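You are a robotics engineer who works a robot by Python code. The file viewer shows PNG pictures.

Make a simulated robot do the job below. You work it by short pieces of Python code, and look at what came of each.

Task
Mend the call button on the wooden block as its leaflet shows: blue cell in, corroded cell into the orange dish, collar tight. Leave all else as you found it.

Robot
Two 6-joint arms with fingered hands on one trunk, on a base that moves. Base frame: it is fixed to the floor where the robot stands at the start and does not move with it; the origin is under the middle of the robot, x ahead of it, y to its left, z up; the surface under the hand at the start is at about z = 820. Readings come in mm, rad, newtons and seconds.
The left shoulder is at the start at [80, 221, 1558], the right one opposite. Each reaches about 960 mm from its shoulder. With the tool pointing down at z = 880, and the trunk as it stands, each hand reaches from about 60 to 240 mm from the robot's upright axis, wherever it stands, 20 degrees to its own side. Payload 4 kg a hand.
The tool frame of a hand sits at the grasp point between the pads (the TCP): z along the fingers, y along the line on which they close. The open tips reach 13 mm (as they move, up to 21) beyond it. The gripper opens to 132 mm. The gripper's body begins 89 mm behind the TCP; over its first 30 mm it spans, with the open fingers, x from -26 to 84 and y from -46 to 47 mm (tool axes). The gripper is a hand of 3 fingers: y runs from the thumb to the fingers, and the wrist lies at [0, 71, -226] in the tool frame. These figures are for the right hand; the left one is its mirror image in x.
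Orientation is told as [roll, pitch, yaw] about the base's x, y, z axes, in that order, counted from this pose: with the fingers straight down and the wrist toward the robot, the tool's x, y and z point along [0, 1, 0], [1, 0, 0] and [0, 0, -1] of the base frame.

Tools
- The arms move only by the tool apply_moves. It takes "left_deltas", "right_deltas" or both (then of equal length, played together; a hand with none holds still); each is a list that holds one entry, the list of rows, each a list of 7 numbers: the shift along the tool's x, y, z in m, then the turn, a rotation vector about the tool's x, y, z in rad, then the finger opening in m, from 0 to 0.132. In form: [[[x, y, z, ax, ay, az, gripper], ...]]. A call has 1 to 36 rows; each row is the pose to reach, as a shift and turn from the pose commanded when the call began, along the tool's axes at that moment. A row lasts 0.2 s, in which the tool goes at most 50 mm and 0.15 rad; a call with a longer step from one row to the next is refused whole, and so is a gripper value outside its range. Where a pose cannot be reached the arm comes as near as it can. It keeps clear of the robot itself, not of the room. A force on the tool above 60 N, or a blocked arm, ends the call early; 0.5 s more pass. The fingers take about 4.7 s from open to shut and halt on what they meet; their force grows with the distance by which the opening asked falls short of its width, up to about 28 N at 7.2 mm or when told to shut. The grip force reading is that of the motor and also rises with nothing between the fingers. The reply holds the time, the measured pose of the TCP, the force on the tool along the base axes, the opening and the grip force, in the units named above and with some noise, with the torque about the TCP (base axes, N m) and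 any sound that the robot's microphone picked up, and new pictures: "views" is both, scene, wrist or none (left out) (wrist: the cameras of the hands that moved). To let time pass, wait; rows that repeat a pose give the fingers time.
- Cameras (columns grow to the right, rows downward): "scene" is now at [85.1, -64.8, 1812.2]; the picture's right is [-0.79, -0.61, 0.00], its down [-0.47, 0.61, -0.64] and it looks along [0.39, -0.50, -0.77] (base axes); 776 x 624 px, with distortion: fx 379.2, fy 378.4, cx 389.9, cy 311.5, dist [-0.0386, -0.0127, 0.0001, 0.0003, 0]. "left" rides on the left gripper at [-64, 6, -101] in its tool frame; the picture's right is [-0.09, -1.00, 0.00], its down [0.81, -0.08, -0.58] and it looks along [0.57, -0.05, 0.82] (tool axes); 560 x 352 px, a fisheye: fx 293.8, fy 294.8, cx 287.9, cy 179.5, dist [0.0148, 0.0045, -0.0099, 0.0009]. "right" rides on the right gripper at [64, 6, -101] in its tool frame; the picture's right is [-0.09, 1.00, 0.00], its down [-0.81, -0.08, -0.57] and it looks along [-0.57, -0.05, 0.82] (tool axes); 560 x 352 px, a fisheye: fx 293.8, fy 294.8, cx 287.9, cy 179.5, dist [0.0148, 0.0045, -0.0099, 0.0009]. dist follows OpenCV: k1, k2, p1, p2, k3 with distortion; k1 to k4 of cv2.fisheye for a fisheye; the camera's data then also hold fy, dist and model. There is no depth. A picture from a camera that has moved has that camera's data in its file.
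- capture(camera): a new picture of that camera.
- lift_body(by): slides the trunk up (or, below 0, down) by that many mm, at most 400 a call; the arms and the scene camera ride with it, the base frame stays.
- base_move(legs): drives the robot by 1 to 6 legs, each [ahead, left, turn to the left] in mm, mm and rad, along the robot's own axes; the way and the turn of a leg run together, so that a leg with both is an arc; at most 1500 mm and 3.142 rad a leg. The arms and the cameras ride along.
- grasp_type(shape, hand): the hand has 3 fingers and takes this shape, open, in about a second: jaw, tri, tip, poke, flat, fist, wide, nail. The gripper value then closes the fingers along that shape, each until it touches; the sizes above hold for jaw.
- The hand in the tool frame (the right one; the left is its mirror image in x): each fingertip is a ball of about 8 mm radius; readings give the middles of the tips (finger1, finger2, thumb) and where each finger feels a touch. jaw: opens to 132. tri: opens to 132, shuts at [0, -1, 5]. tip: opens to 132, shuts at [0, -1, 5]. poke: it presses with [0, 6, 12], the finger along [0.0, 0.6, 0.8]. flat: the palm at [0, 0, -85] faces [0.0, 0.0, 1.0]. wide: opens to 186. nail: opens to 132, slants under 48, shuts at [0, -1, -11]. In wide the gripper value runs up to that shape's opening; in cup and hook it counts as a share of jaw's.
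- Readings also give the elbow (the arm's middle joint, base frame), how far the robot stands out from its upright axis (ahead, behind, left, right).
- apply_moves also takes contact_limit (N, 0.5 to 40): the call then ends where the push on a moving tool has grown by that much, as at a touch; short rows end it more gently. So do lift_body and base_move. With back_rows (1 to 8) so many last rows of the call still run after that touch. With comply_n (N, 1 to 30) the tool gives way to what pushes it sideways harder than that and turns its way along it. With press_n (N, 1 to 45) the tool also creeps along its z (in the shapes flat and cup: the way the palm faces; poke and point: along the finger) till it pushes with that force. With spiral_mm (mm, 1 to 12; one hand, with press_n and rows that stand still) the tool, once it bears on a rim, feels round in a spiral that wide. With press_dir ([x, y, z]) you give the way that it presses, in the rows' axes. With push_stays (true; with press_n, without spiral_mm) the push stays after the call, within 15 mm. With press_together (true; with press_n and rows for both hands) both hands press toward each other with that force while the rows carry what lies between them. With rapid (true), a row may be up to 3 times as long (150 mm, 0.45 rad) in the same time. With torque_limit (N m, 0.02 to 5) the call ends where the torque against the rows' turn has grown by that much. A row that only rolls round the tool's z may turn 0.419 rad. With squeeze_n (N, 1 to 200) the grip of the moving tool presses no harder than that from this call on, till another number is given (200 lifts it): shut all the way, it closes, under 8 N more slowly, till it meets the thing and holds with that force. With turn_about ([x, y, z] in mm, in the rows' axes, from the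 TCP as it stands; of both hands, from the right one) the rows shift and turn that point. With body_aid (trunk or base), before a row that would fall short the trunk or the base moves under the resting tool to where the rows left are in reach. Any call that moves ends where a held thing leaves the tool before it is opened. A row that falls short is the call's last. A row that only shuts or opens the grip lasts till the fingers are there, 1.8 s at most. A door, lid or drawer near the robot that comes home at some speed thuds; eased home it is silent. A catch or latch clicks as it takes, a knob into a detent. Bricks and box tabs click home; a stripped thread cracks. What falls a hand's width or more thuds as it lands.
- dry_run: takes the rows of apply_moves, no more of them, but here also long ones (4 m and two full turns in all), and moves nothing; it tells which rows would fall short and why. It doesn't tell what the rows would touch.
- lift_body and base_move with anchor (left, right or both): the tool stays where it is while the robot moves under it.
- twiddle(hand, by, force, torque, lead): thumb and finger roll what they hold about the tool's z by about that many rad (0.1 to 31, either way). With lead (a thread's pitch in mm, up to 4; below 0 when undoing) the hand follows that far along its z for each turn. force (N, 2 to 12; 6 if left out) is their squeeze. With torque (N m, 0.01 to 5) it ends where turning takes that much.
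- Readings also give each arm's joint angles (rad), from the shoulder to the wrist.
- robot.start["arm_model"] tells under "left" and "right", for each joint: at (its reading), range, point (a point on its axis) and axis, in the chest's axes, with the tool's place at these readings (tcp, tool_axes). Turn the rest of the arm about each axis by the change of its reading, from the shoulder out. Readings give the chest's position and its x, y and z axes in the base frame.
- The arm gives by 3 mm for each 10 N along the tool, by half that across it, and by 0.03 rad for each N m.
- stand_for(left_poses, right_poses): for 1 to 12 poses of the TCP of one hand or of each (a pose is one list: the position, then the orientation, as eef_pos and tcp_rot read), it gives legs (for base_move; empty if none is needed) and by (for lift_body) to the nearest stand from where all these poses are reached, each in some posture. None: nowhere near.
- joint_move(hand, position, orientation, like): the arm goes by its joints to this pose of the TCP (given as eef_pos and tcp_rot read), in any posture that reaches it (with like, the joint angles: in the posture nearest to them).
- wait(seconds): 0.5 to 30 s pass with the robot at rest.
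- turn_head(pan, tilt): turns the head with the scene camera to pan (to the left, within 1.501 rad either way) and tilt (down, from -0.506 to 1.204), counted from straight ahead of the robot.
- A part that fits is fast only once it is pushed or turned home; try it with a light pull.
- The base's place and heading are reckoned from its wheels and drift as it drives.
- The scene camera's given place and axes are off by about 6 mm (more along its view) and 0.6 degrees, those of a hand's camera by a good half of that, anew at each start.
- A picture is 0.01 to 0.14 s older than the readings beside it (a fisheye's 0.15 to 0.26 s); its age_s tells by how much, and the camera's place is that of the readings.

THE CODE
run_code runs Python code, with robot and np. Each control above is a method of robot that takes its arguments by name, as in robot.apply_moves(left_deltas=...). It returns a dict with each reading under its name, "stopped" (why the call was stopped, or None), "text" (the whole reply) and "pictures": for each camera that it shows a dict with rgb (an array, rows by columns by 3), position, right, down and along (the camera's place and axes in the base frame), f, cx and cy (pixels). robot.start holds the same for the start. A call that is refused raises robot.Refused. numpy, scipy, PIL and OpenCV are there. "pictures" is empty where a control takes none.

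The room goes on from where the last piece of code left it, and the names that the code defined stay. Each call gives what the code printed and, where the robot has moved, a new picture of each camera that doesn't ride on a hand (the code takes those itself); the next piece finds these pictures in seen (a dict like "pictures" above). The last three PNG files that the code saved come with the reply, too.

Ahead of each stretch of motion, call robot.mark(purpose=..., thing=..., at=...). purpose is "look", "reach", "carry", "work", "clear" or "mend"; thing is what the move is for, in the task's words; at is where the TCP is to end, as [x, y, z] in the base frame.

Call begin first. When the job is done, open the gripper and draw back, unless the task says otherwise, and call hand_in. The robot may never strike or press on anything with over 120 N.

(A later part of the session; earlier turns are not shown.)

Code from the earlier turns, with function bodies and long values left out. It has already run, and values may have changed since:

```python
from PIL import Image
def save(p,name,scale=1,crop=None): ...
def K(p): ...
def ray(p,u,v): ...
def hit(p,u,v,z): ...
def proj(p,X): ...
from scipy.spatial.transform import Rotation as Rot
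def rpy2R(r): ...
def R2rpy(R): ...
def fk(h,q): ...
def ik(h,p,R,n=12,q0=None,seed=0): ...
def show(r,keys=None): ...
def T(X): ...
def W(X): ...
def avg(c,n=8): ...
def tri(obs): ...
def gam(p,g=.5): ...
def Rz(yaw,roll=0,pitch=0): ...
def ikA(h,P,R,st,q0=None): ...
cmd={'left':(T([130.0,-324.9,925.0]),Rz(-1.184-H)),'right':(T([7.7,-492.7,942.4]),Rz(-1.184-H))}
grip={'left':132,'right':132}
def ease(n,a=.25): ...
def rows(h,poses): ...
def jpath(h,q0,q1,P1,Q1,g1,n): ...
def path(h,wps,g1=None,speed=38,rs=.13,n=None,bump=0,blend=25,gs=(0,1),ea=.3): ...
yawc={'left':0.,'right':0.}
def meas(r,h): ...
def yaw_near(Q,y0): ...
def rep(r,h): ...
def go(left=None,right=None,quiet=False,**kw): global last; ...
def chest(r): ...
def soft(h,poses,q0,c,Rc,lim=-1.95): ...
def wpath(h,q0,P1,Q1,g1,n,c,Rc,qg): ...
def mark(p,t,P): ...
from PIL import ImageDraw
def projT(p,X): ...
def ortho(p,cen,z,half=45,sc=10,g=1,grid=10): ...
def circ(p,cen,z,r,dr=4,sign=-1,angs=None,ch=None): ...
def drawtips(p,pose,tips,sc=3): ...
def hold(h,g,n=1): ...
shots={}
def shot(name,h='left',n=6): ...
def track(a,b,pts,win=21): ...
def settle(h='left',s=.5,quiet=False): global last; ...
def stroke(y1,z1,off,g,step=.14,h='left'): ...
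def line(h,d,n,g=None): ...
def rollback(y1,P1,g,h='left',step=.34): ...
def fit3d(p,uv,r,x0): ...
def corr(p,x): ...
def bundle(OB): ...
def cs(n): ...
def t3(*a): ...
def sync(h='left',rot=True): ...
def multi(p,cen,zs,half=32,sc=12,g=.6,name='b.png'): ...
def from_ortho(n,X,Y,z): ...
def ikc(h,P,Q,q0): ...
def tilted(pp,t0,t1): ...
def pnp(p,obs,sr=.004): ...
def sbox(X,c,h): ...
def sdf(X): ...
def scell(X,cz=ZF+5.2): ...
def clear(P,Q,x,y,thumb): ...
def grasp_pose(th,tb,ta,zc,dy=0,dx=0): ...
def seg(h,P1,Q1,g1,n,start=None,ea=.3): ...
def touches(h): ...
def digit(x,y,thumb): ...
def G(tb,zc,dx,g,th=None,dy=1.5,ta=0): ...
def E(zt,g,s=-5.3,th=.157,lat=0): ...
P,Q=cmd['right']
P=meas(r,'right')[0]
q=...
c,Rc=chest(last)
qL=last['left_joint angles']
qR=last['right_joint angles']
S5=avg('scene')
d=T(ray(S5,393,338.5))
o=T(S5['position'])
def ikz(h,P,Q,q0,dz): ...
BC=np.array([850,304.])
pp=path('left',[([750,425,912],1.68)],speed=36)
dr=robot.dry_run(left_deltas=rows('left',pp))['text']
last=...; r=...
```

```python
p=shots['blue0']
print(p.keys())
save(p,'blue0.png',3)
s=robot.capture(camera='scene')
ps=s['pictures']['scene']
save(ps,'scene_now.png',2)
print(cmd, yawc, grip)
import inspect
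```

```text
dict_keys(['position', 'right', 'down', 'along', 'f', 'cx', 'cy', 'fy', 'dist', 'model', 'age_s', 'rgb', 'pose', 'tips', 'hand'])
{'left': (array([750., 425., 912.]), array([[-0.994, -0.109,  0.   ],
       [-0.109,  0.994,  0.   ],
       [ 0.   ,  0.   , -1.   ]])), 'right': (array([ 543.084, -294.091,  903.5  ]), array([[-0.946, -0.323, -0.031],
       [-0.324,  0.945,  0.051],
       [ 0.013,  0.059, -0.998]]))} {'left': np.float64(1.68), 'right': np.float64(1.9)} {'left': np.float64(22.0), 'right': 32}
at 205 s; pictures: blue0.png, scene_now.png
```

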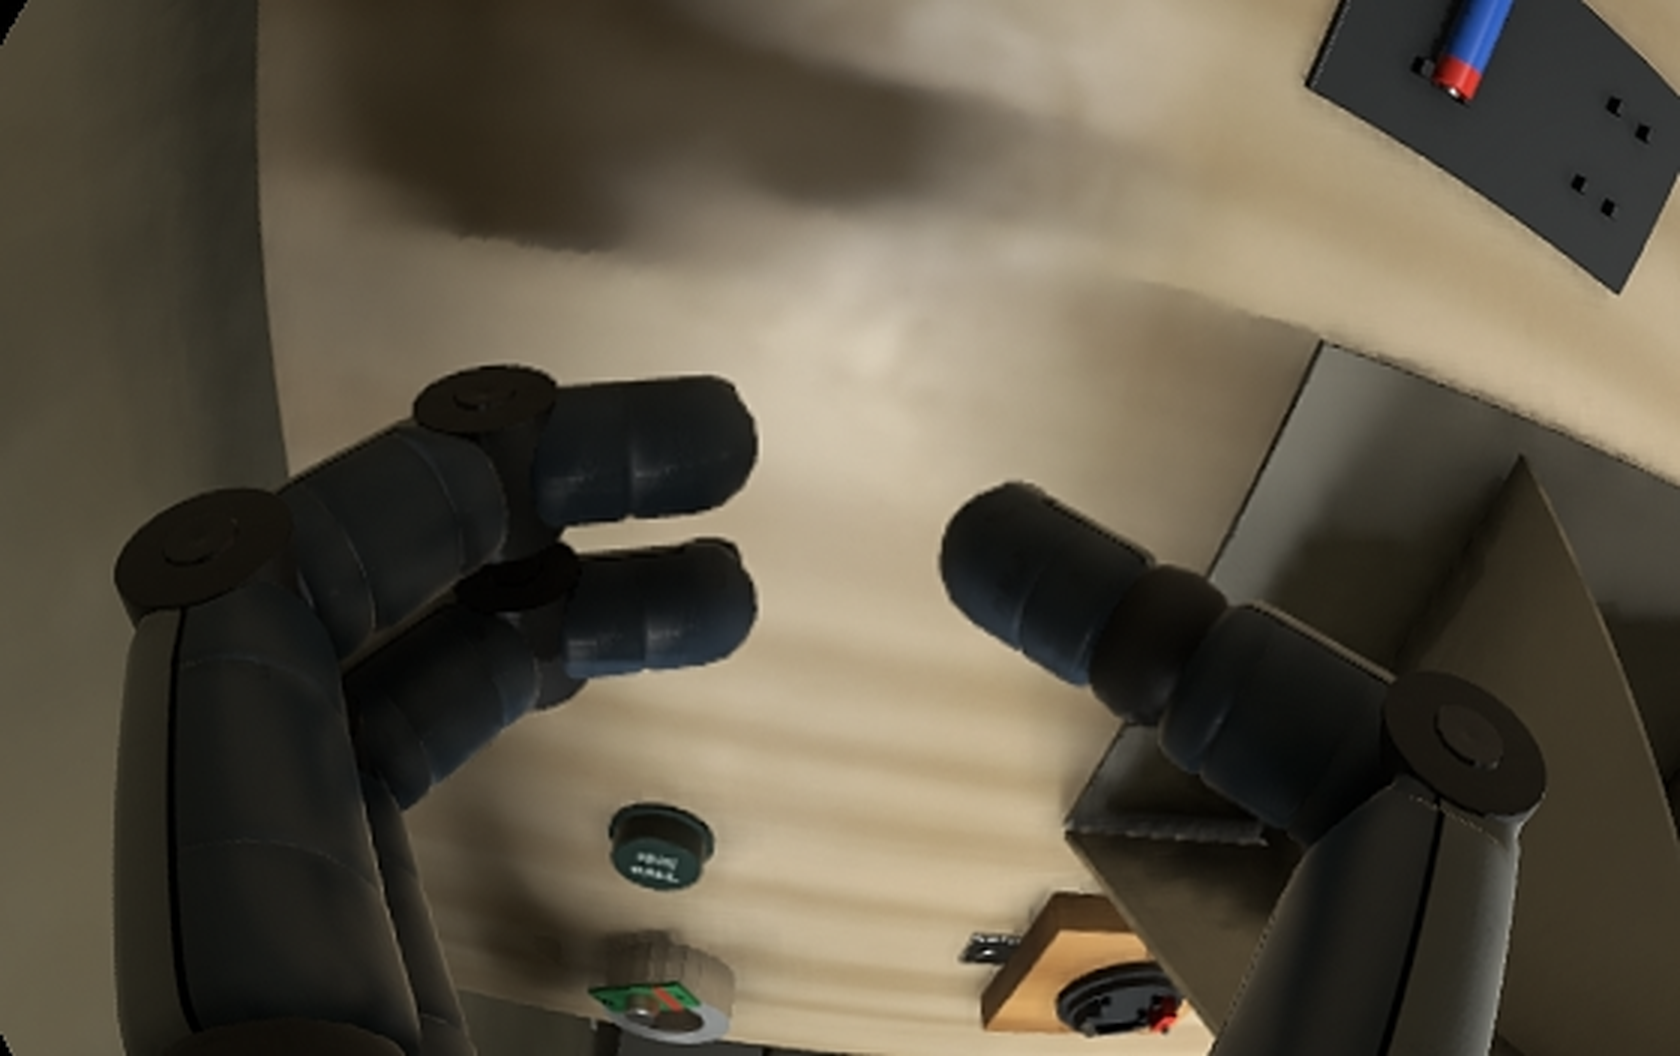

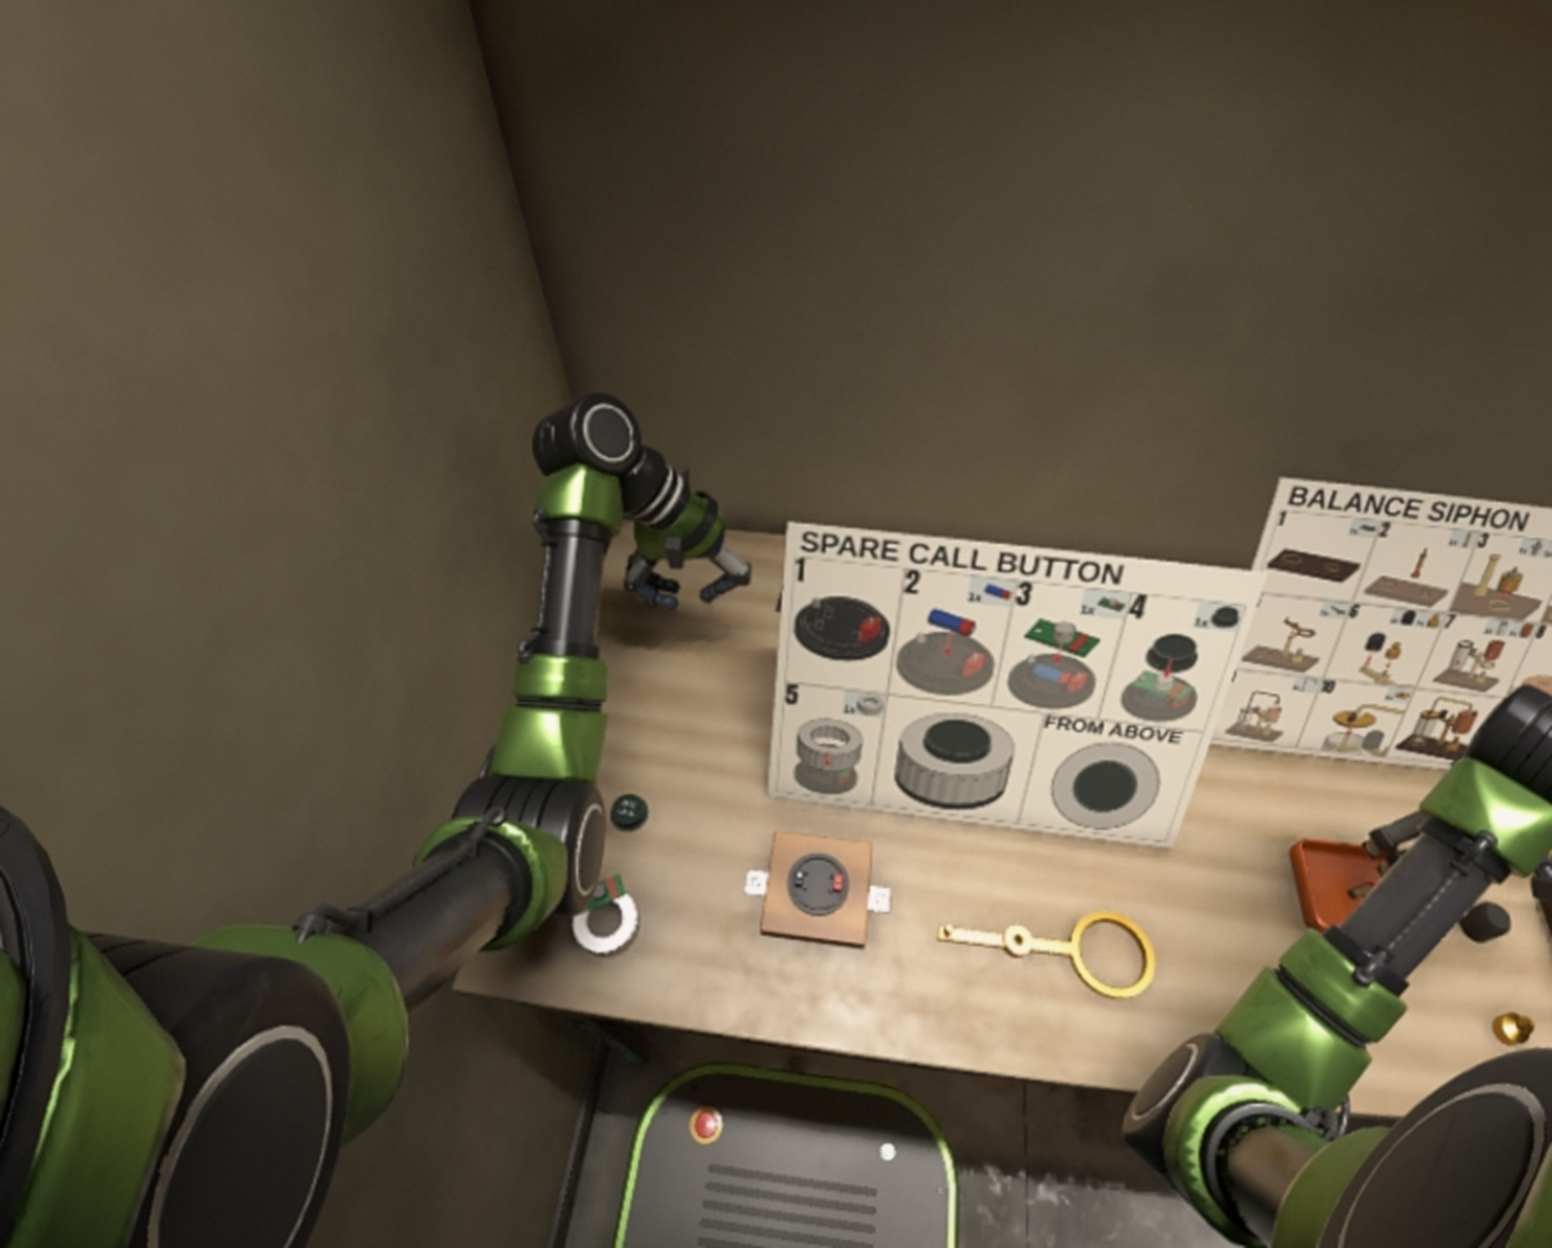

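```python
p=cs('blue0')
multi(p,(850,290),[822,827],half=55,sc=7,g=.6,name='b.png')
save(gam(p,.6),'c.png',8,crop=(420,0,560,110))
```

```text
at 205 s; pictures: b.png, c.png
```

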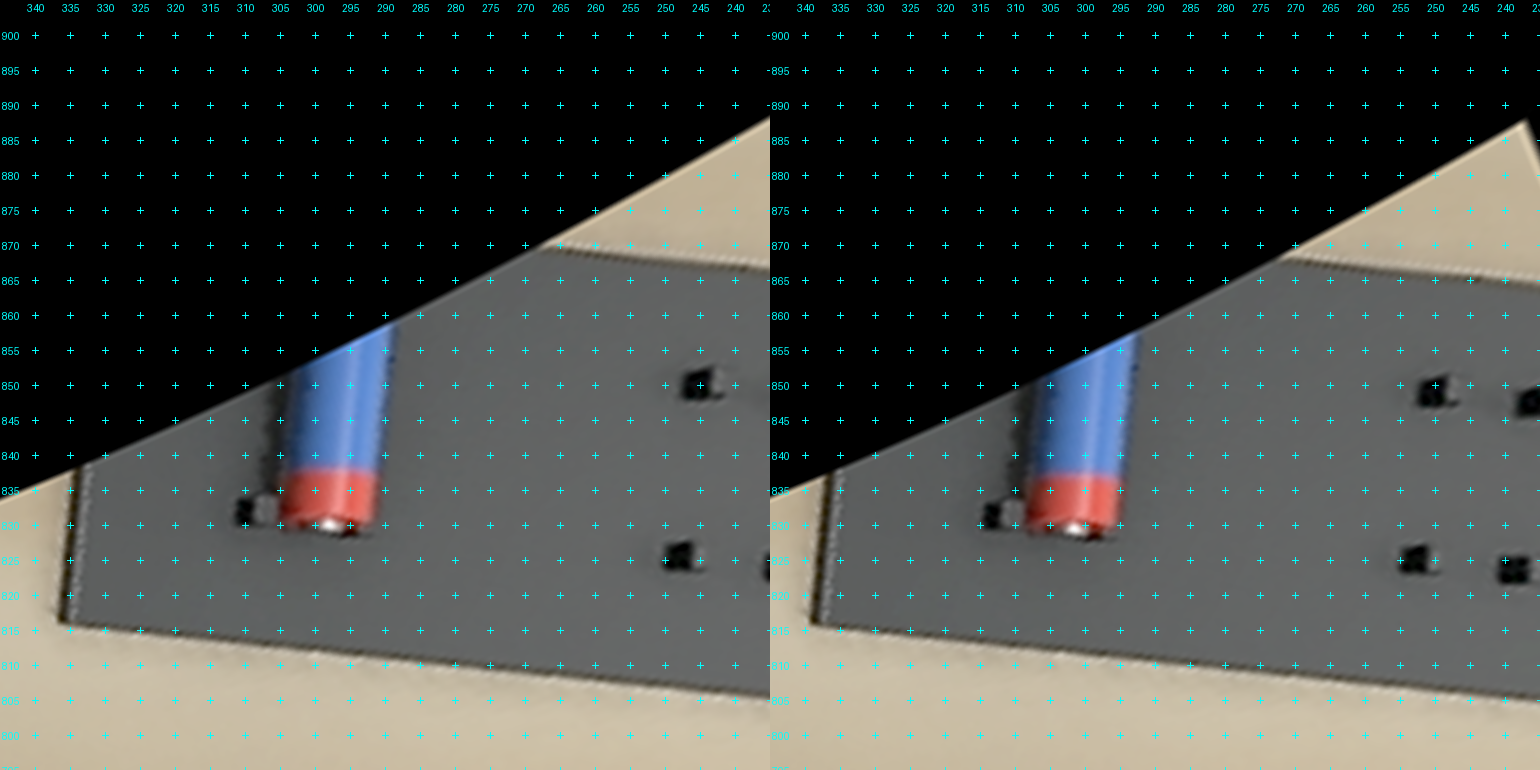

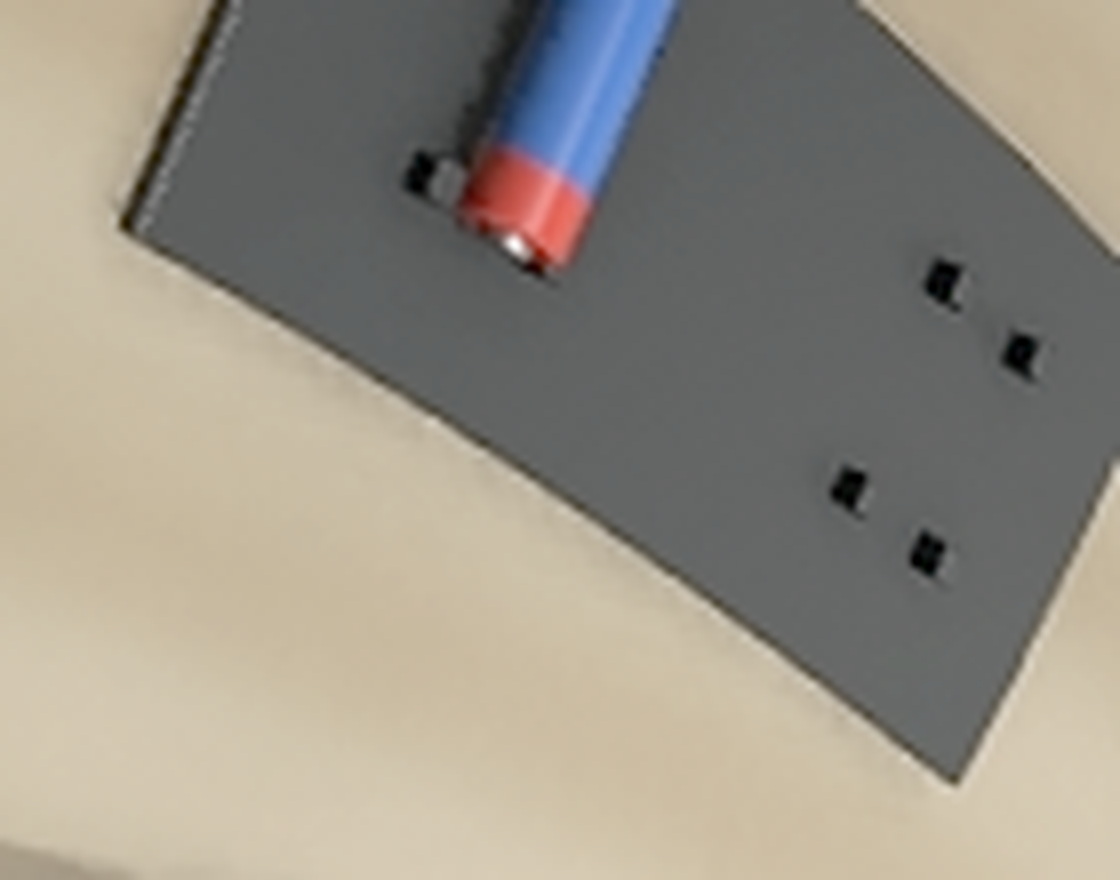

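```python
c,Rc=chest(last)
q0=np.array(last['left_joint_pos']) if 'left_joint_pos' in last else None
print([k for k in last if k.startswith('left')])
```

```text
['left_eef_pos', 'left_tcp_rot', 'left_wrist_force', 'left_mean force', 'left_ft_torque', 'left_finger_gap', 'left_finger_force', 'left_shape', 'left_fingertips', 'left_joint angles', 'left_elbow']
at 205 s; pictures: none, as the robot has not moved
```

```python
q0=np.array(last['left_joint angles'])
BC=np.array([844,300.]); YC=np.pi/2-.11
pp=path('left',[((835,400,900),1.56),((843,330,872),YC),((843,301,856),YC)],g1=24,speed=30,blend=30)
print(len(pp))
q=q0
edge=np.array([[570+(725-570)*s,305,820+260*s] for s in np.linspace(0,1,40)]+[[725,305-y,1080] for y in np.linspace(0,200,20)])
for P,Q,g in pp:
    q=ikc('left',P,Q,q); pts=c+fk('left',q)[2]@Rc.T
    ch=np.r_[pts[[3,4,5,6]],[P+Q@[0,0,-120]],[P]]
    d=[min(np.linalg.norm(a+(b-a)*s-edge,axis=1).min() for s in np.linspace(0,1,30)) for a,b in zip(ch,ch[1:])]
    print(P.round(),q,np.round(d))
print(pts.round())
print(robot.dry_run(left_deltas=rows('left',pp))['text'])
```

```text
9
[757. 423. 911.] [ 0.05  0.53  0.    1.5   0.74 -1.89  1.9 ] [219. 188. 145. 129. 129.]
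[775. 418. 908.] [ 0.04  0.58  0.    1.41  0.74 -1.87  1.86] [211. 182. 145. 132. 132.]
[802. 410. 905.] [ 0.03  0.66  0.    1.25  0.73 -1.83  1.79] [201. 175. 153. 141. 141.]
[826. 398. 899.] [ 0.01  0.74  0.    1.09  0.72 -1.78  1.73] [189. 165. 158. 150. 150.]
[837. 377. 891.] [-0.03  0.79  0.    0.98  0.71 -1.74  1.68] [172. 144. 150. 147. 150.]
[841. 350. 880.] [-0.07  0.81  0.    0.9   0.7  -1.69  1.65] [157. 122. 140. 140. 147.]
[843. 324. 868.] [-0.11  0.83  0.    0.82  0.7  -1.64  1.62] [142. 101. 134. 134. 149.]
[843. 307. 859.] [-0.13  0.85  0.    0.77  0.7  -1.6   1.61] [135.  90. 134. 134. 153.]
[843. 301. 856.] [-0.14  0.86  0.    0.75  0.7  -1.58  1.61] [131.  85. 134. 134. 155.]
[[ 205.  459. 1428.]
 [ 205.  459. 1325.]
 [ 290.  448. 1251.]
 [ 512.  419. 1109.]
 [ 622.  404. 1075.]
 [ 852.  374. 1085.]
 [ 848.  329. 1031.]]
every row is in reach
left fingertips at the last pose, as now bent (base frame): [[616.0, -672.0, 868.0], [609.0, -649.0, 868.0], [575.0, -671.0, 869.0]]
at 205 s; pictures: scene
```

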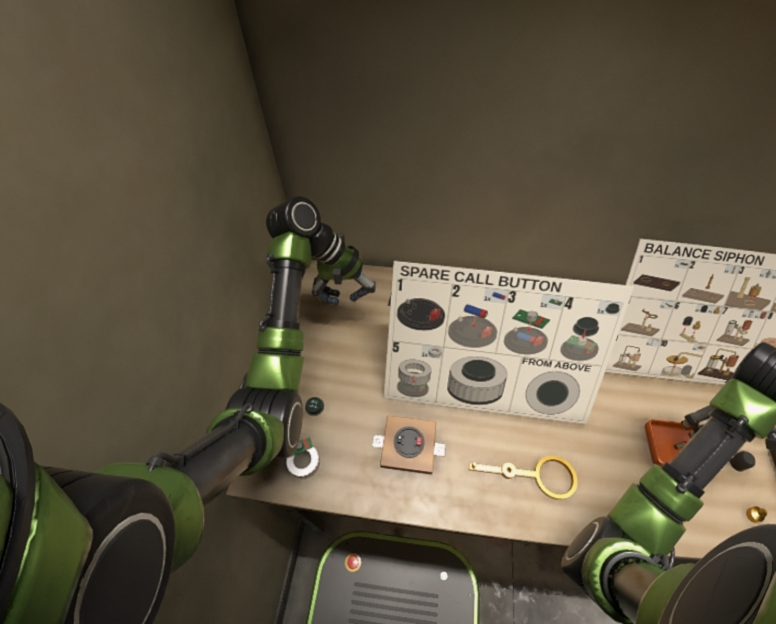

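```python
pp=path('left',[((835,400,900),1.56),((843,330,870),YC),((844,300,850),YC)],g1=22,speed=26,blend=30)
mark('reach','blue cell',(844,300,822))
r=go(left=pp)
settle('left')
shot('blue1')
p=cs('blue1')
drawtips(gam(p,.6)|{},p['pose'],p['tips']).save('a.png')
multi(p,(844,300),[822,827],half=32,sc=12,g=.6,name='b.png')
```

```text
left t 207.8 P [842.5 297.8 850.1] rpy [ 0.003 -0.004  1.462] F [ 0.  -1.  -0.8] M [ 0.02 -0.02  0.02] gap 21.8 gf 0.1 stop None
    left joints allow a turn about the tool's z of : [0.349, -1.222]
rest left [842.  298.3 851. ] [ 0.003 -0.004  1.462] Fm [-0.2  0.1  0. ] M [ 0.01 -0.01 -0.03] gap 21.8 gf 0.1 [[-11.5, 19.2, -10.3], [12.1, 18.4, -10.7], [-0.1, -19.3, -11.8]] []
at 208 s; pictures: scene, a.png, b.png
```

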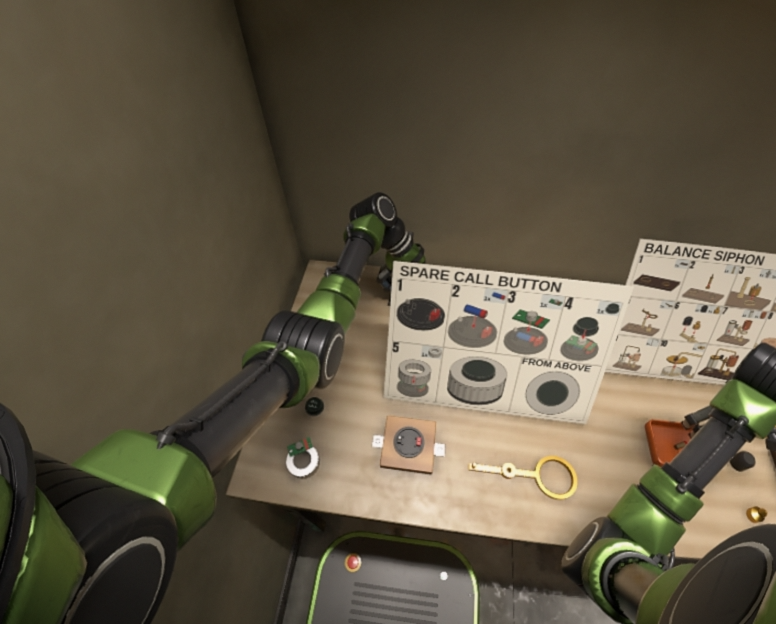

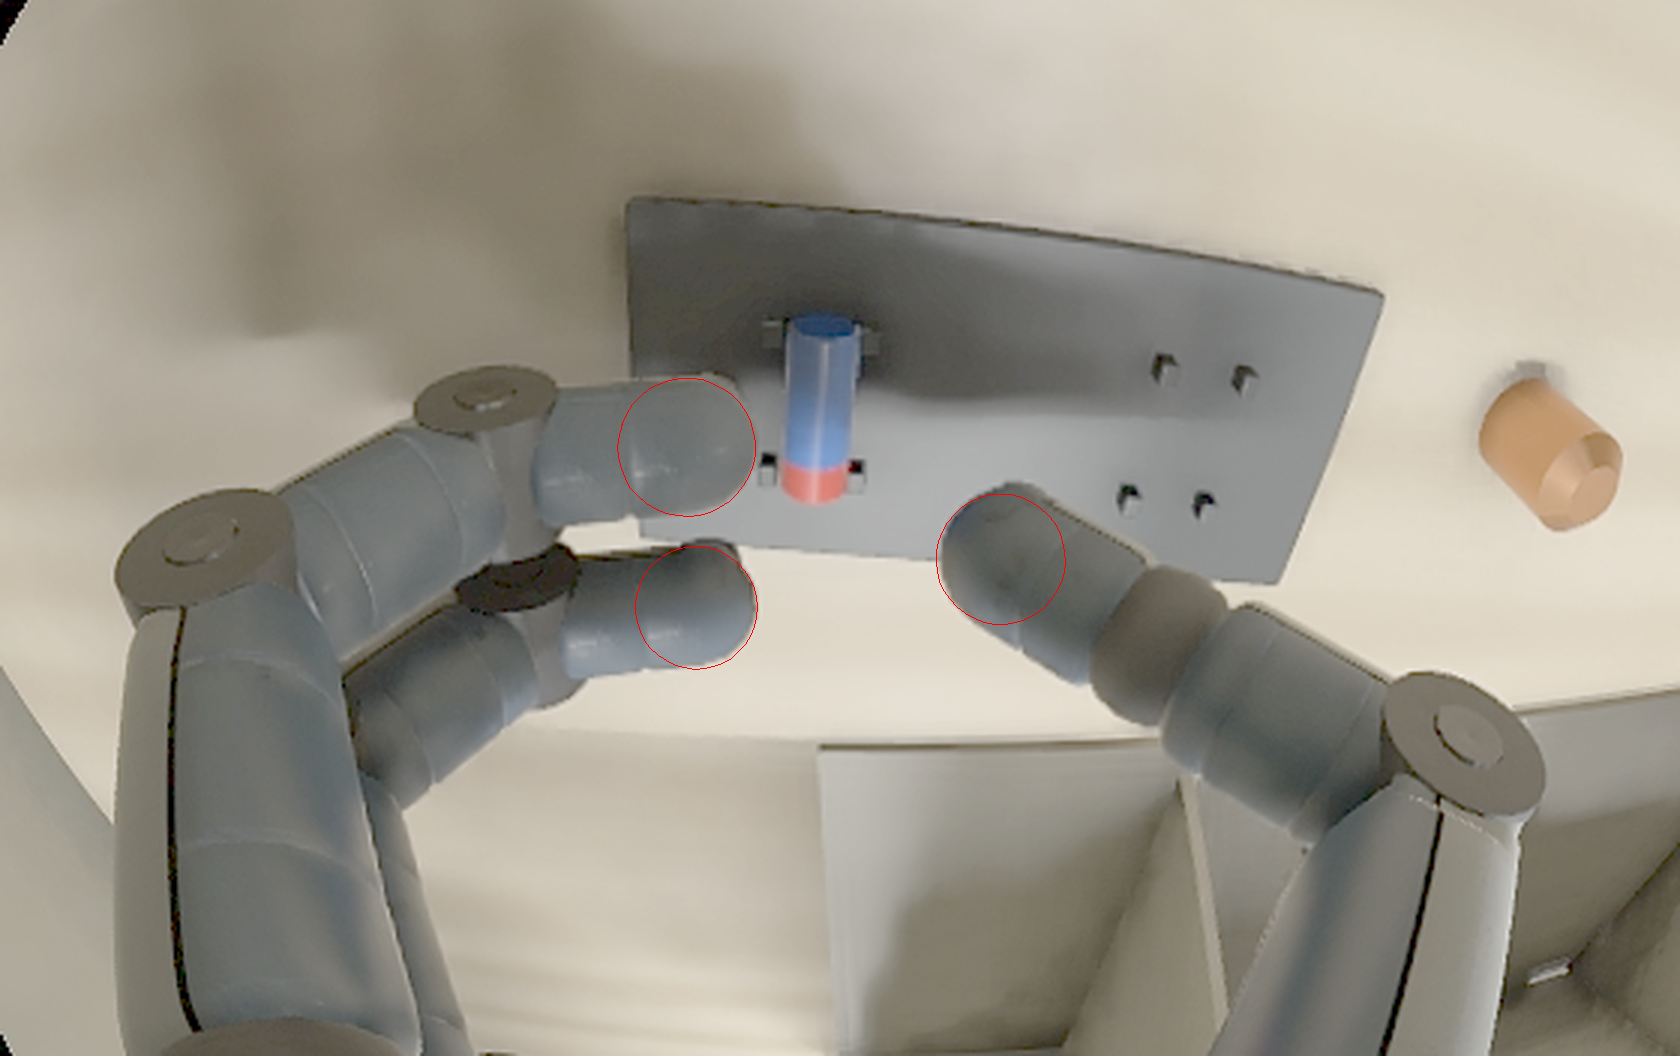

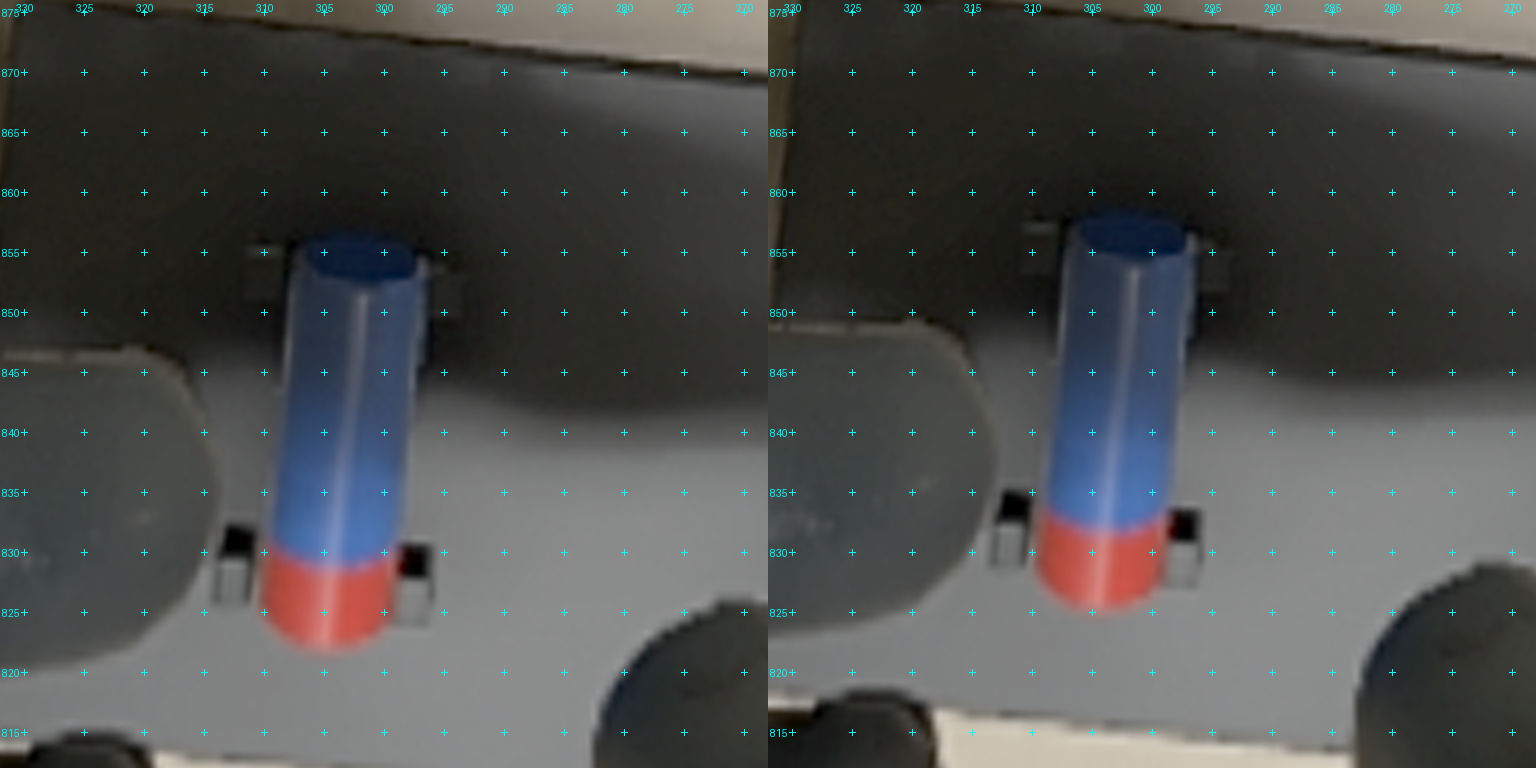

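```python
p0=cs('blue0');p1=cs('blue1')
save(gam(p1,.5),'a.png',14,crop=(235,90,315,180))
save(gam(p1,.6),'b.png',12,crop=(360,100,450,190))
save(gam(p0,.6),'c.png',12,crop=(430,0,560,105))
```

```text
at 208 s; pictures: a.png, b.png, c.png
```

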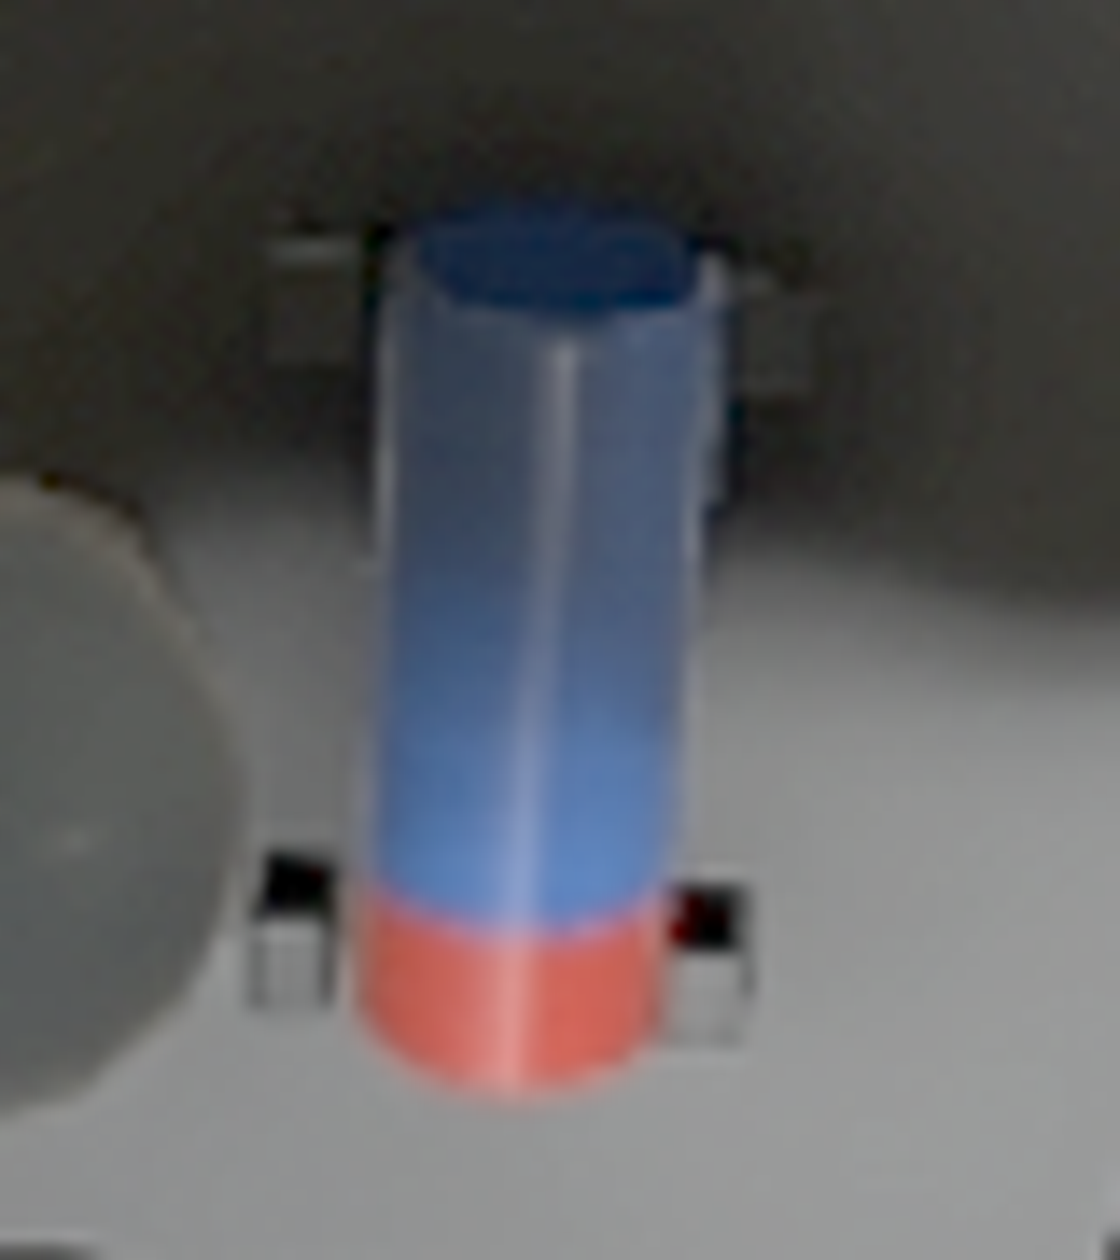

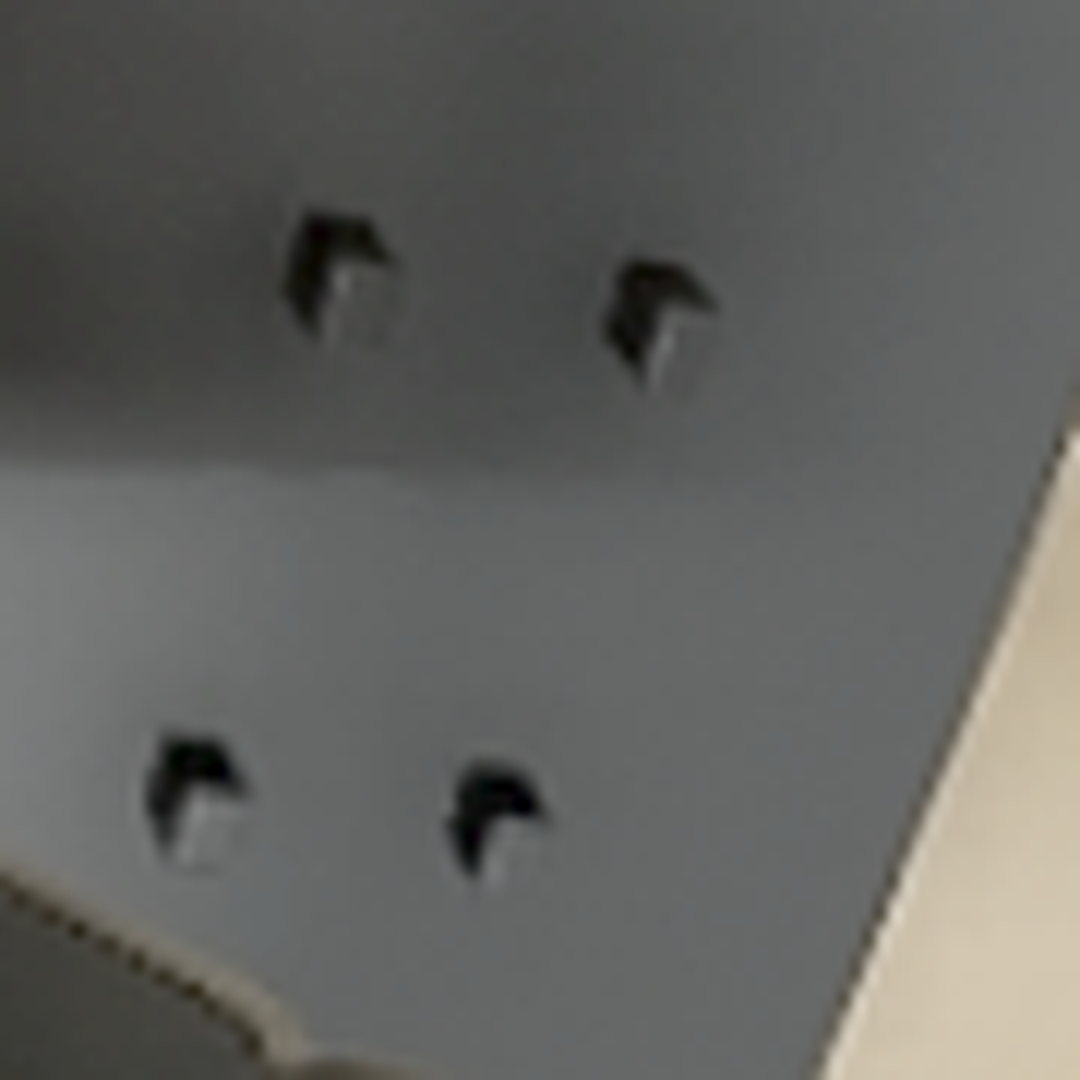

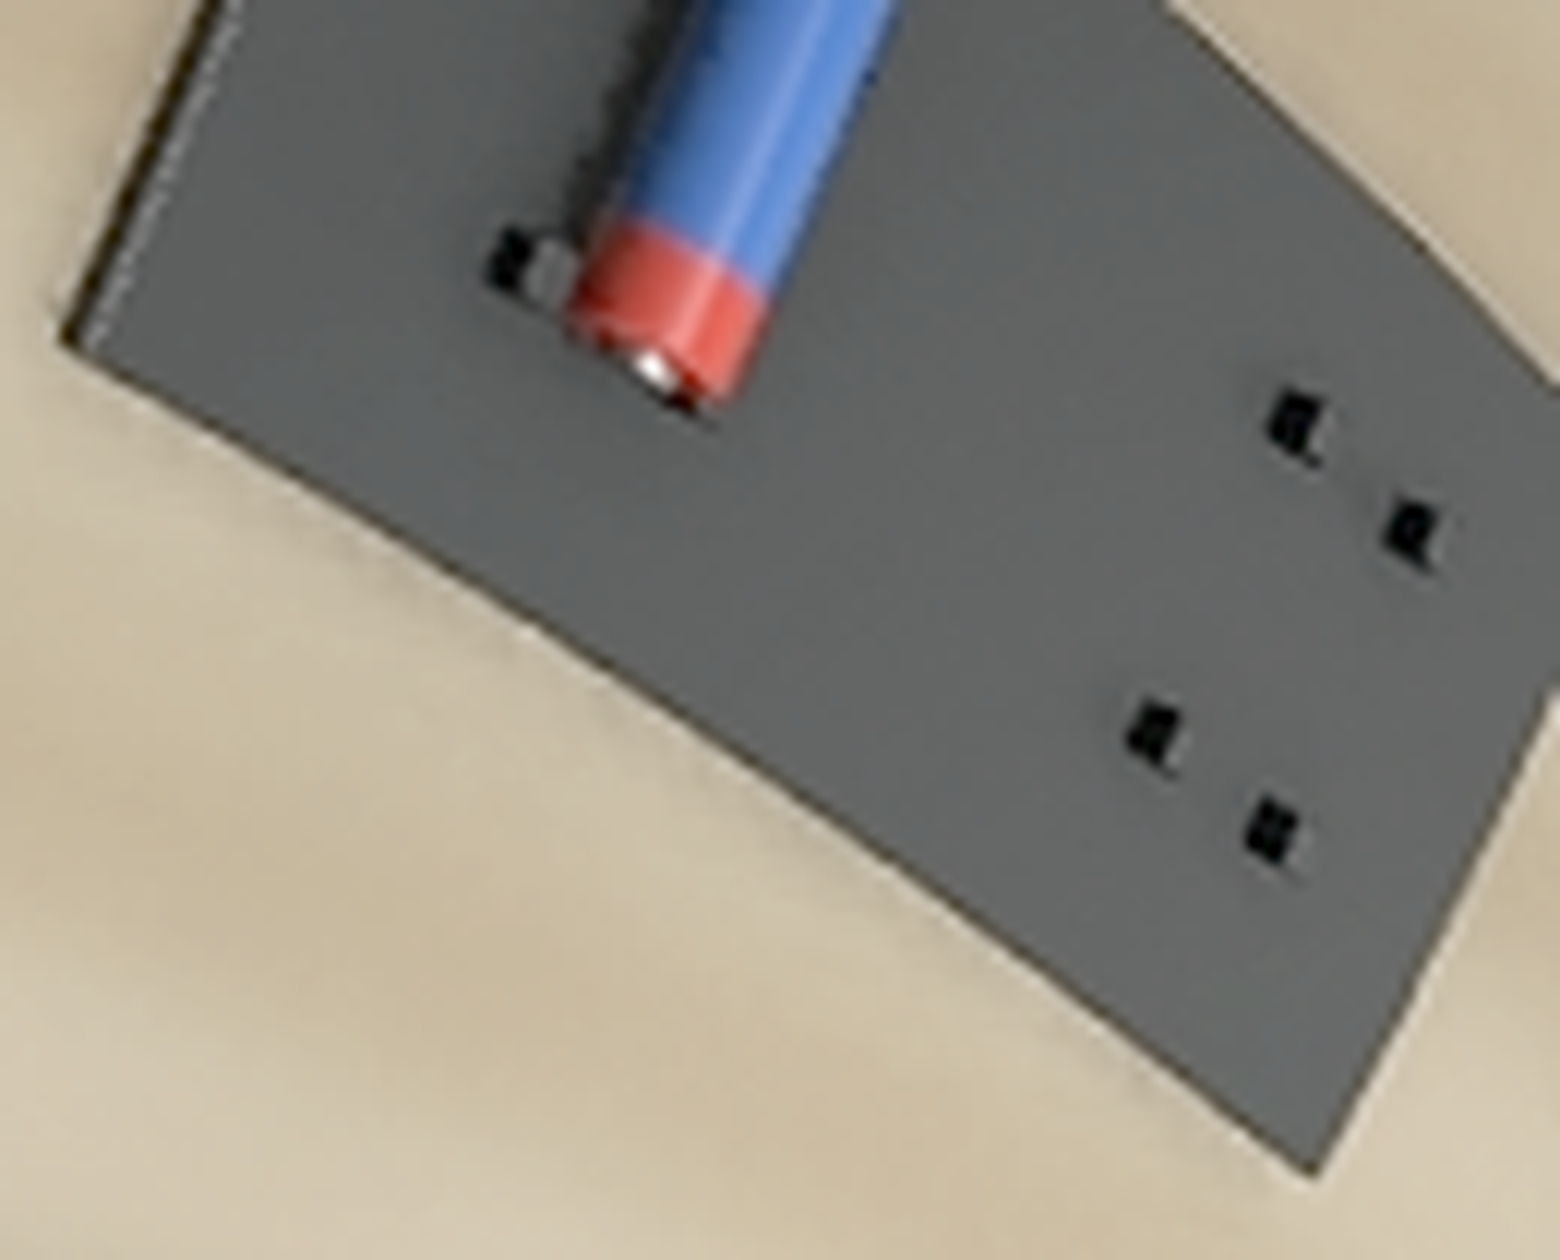

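```python
A=lambda x,y:(p1,235+x/14-.5,90+y/14-.5)
B=lambda x,y:(p1,360+x/12-.5,100+y/12-.5)
Cc=lambda x,y:(p0,430+x/12-.5,y/12-.5)
F=lambda x,y:(p1,x/3-.5,y/3-.5)
print('mat near right top',tri([F(1279,585),Cc(1315,1180)]))
print('mat near left top',tri([F(640,537),Cc(88,355)]))
print('post near left top',tri([A(290,963),Cc(552,272)]))
print('post near left base far-left corner',tri([A(262,852),Cc(510,222)]))
print('empty near-left base far-left corner',tri([B(160,735),Cc(1150,695)]))
print('empty near-left top far-left corner',tri([B(192,790),Cc(1187,712)]))
print('empty near-left top near-left corner',tri([B(168,862),Cc(1160,768)]))
print('empty far-left top near-left corner',tri([B(318,342),Cc(1302,458)]))
print('empty far-left base near-left corner',tri([B(283,285),Cc(1262,435)]))
for z in (822,824,826,828,830):
    print(z,[T(hit(*A(*x),z)).round(1)[:2] for x in[(290,963),(705,993),(310,312),(770,345)]], 'end',T(hit(*A(555,258),z)).round(1))
```

```text
mat near right top (array([803.411, 215.483, 823.251]), [0.2, 0.2])
mat near left top (array([816.271, 335.971, 823.853]), [0.5, 0.5])
post near left top (array([831.598, 311.591, 828.745]), [0.1, 0.1])
post near left base far-left corner (array([833.692, 312.789, 824.753]), [0.2, 0.2])
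empty near-left base far-left corner (array([827.317, 252.678, 825.03 ]), [0.2, 0.2])
empty near-left top far-left corner (array([827.191, 252.336, 828.828]), [0.0, 0.0])
empty near-left top near-left corner (array([823.057, 252.498, 828.276]), [0.1, 0.1])
empty far-left top near-left corner (array([847.005, 249.452, 827.677]), [0.3, 0.3])
empty far-left base near-left corner (array([847.552, 249.801, 823.648]), [0.3, 0.3])
822 [array([827.6, 312.6]), array([826.1, 297.6]), array([852.9, 310.2]), array([851.4, 294.9])] end [854.6 301.9 822. ]
824 [array([828.8, 312.3]), array([827.3, 297.6]), array([853.7, 309.9]), array([852.2, 294.9])] end [855.4 301.8 824. ]
826 [array([830. , 312.1]), array([828.6, 297.5]), array([854.5, 309.7]), array([853. , 294.9])] end [856.2 301.7 826. ]
828 [array([831.3, 311.8]), array([829.8, 297.5]), array([855.3, 309.4]), array([853.9, 294.9])] end [857.  301.6 828. ]
830 [array([832.5, 311.5]), array([831. , 297.4]), array([856.1, 309.2]), array([854.7, 294.9])] end [857.7 301.5 830. ]
at 208 s; pictures: none, as the robot has not moved
```

```python
def cellpts(cen,yaw,pit=0,L=28,r=5.15):
    a=np.array([np.cos(yaw)*np.cos(pit),np.sin(yaw)*np.cos(pit),np.sin(pit)]);b=np.array([-np.sin(yaw),np.cos(yaw),0]);u=np.cross(a,b)
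    t=np.linspace(0,2*np.pi,49)
    return [np.array(cen)+a*s+r*(np.outer(np.cos(t),b)+np.outer(np.sin(t),u)) for s in(-L/2,-L/4,L/2)]
def drawc(p,curves,crop,s=14,g=.5,name='a.png',col=(255,255,0)):
    im=Image.fromarray(gam(p,g)['rgb']).crop(crop);im=im.resize((im.width*s,im.height*s),Image.LANCZOS);d=ImageDraw.Draw(im)
    for cv in curves:
        uv=(projT(p,cv)+.5-crop[:2])*s;d.line([tuple(x) for x in uv],fill=col)
    im.save(name);return im
e1=T(hit(*A(555,258),829.15));e1t=T(hit(*A(556,318),834.3));e0=T(hit(*A(510,1100),834.3));eb=T(hit(*A(518,940),834.3));print(e1,e1t,e0,eb)
BC=(e1t[:2]+e0[:2])/2;ya=np.arctan2(*(e1t-e0)[1::-1]);print(BC,ya,np.linalg.norm(e1t-e0))
drawc(p1,cellpts([*BC,829.15],ya),(235,90,315,180))
YC=np.pi/2+ya
for sg in(1,-1):
    Qg=Rz(YC)@Rot.from_rotvec([sg*.13,0,0]).as_matrix();print(sg,'thumb nail',(Qg@[0,-11.2,-1.3]).round(1),'finger nail',(Qg@[0,5.3,-3.1]).round(1),'mid tips',(Qg@[0,0,-11.5]).round(1))
```

```text
[857.411 301.523 829.15 ] [857.502 301.259 834.3  ] [829.615 303.893 834.3  ] [835.813 303.339 834.3  ]
[843.559 302.576] -0.0941896718401786 28.01169412059313
1 thumb nail [ -1.  -10.9   2.7] finger nail [0.5 5.6 2.4] mid tips [ 0.1  1.5 11.4]
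-1 thumb nail [ -1.1 -11.2  -0.2] finger nail [0.5 4.8 3.8] mid tips [-0.1 -1.5 11.4]
at 208 s; pictures: a.png
```

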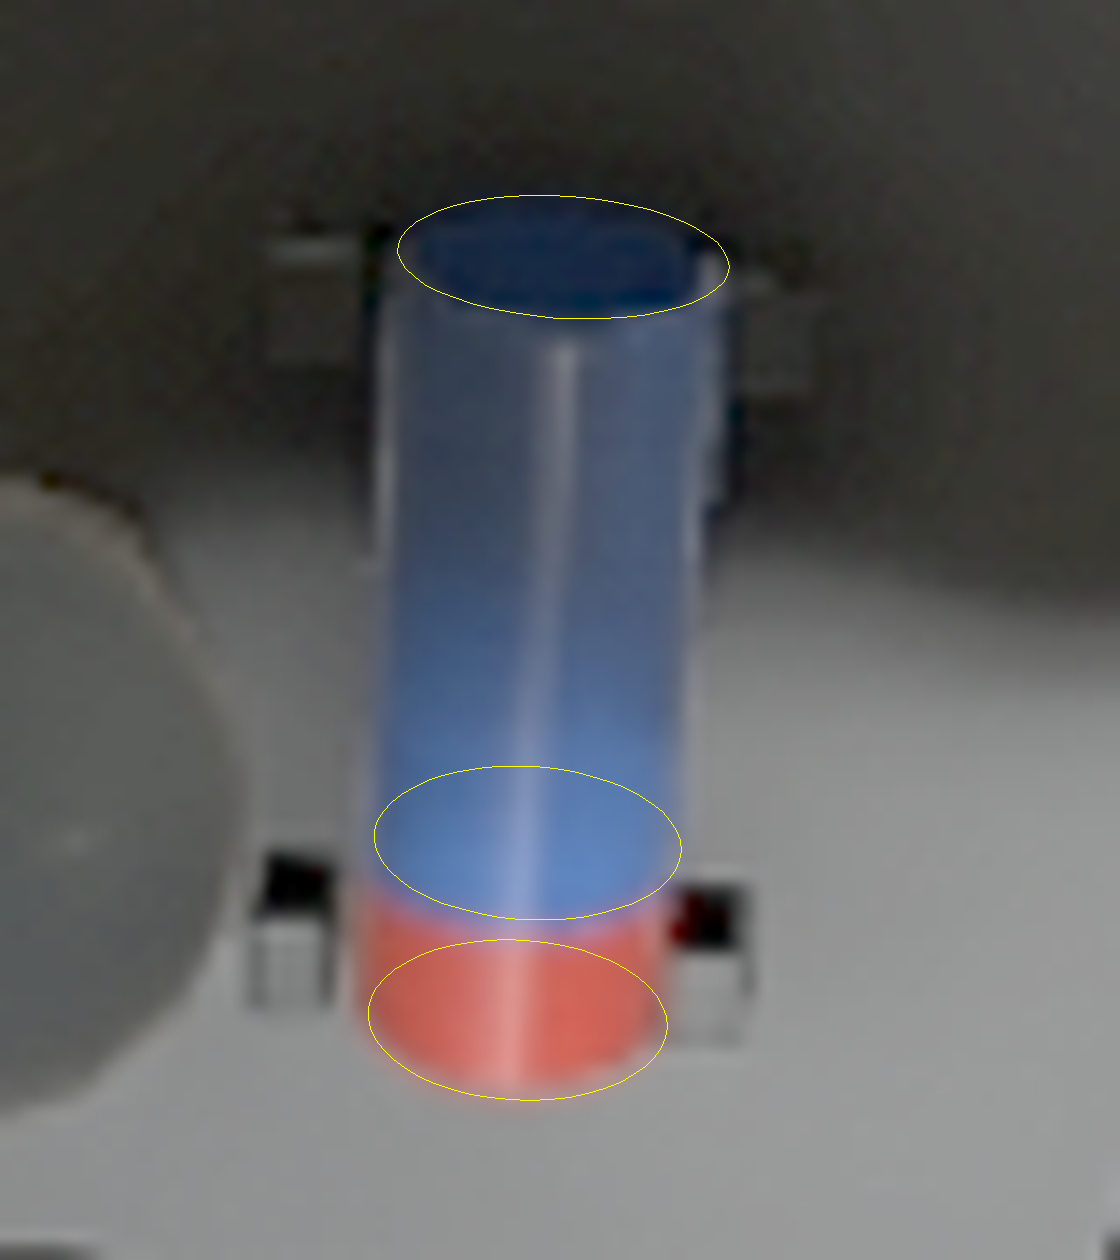

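```python
BC=np.array([843.6,302.8]);YC=np.pi/2-.1
Qg=Rz(YC)@Rot.from_rotvec([-.13,0,0]).as_matrix();Pg=np.array([843.9,304.5,824.2])
c,Rc=chest(last);q=ikc('left',Pg,Qg,last['left_joint angles']);pts=c+fk('left',q)[2]@Rc.T
ch=np.r_[pts[[3,4,5,6]],[Pg]]
d=[min(np.linalg.norm(a+(b-a)*s-edge,axis=1).min() for s in np.linspace(0,1,30)) for a,b in zip(ch,ch[1:])];print(q,np.round(d))
if min(d)>52:
    r=go(left=seg('left',Pg+[1.2,.8,3.5],Qg,19,6),contact_limit=4,squeeze_n=5)
    settle('left');shot('blue2');p=cs('blue2')
    drawtips(gam(p,.6),p['pose'],p['tips']).crop((500,300,1200,800)).resize((1400,1000),Image.LANCZOS).save('b.png')
    drawc(p,cellpts([*BC,829.15],-.1),(215,110,355,230),s=9)
```

```text
[-0.18  0.87  0.    0.65  0.57 -1.49  1.61] [118.  64. 132. 145.]
left t 209.9 P [843.4 302.9 829.4] rpy [-0.001 -0.129  1.472] F [ 0.   0.  -0.3] M [ 0.01 -0.02  0.02] gap 19.8 gf 0.1 stop None
    left joints allow a turn about the tool's z of : [0.349, -1.222]
rest left [843.6 303.  829.3] [-0.003 -0.129  1.472] Fm [ 0.3 -0.3  0. ] M [-0.02 -0.02  0.  ] gap 19.8 gf 0.0 [[-12.4, 18.3, -10.8], [12.5, 17.6, -10.7], [0.1, -18.8, -12.3]] []
at 210 s; pictures: scene, b.png, a.png
```

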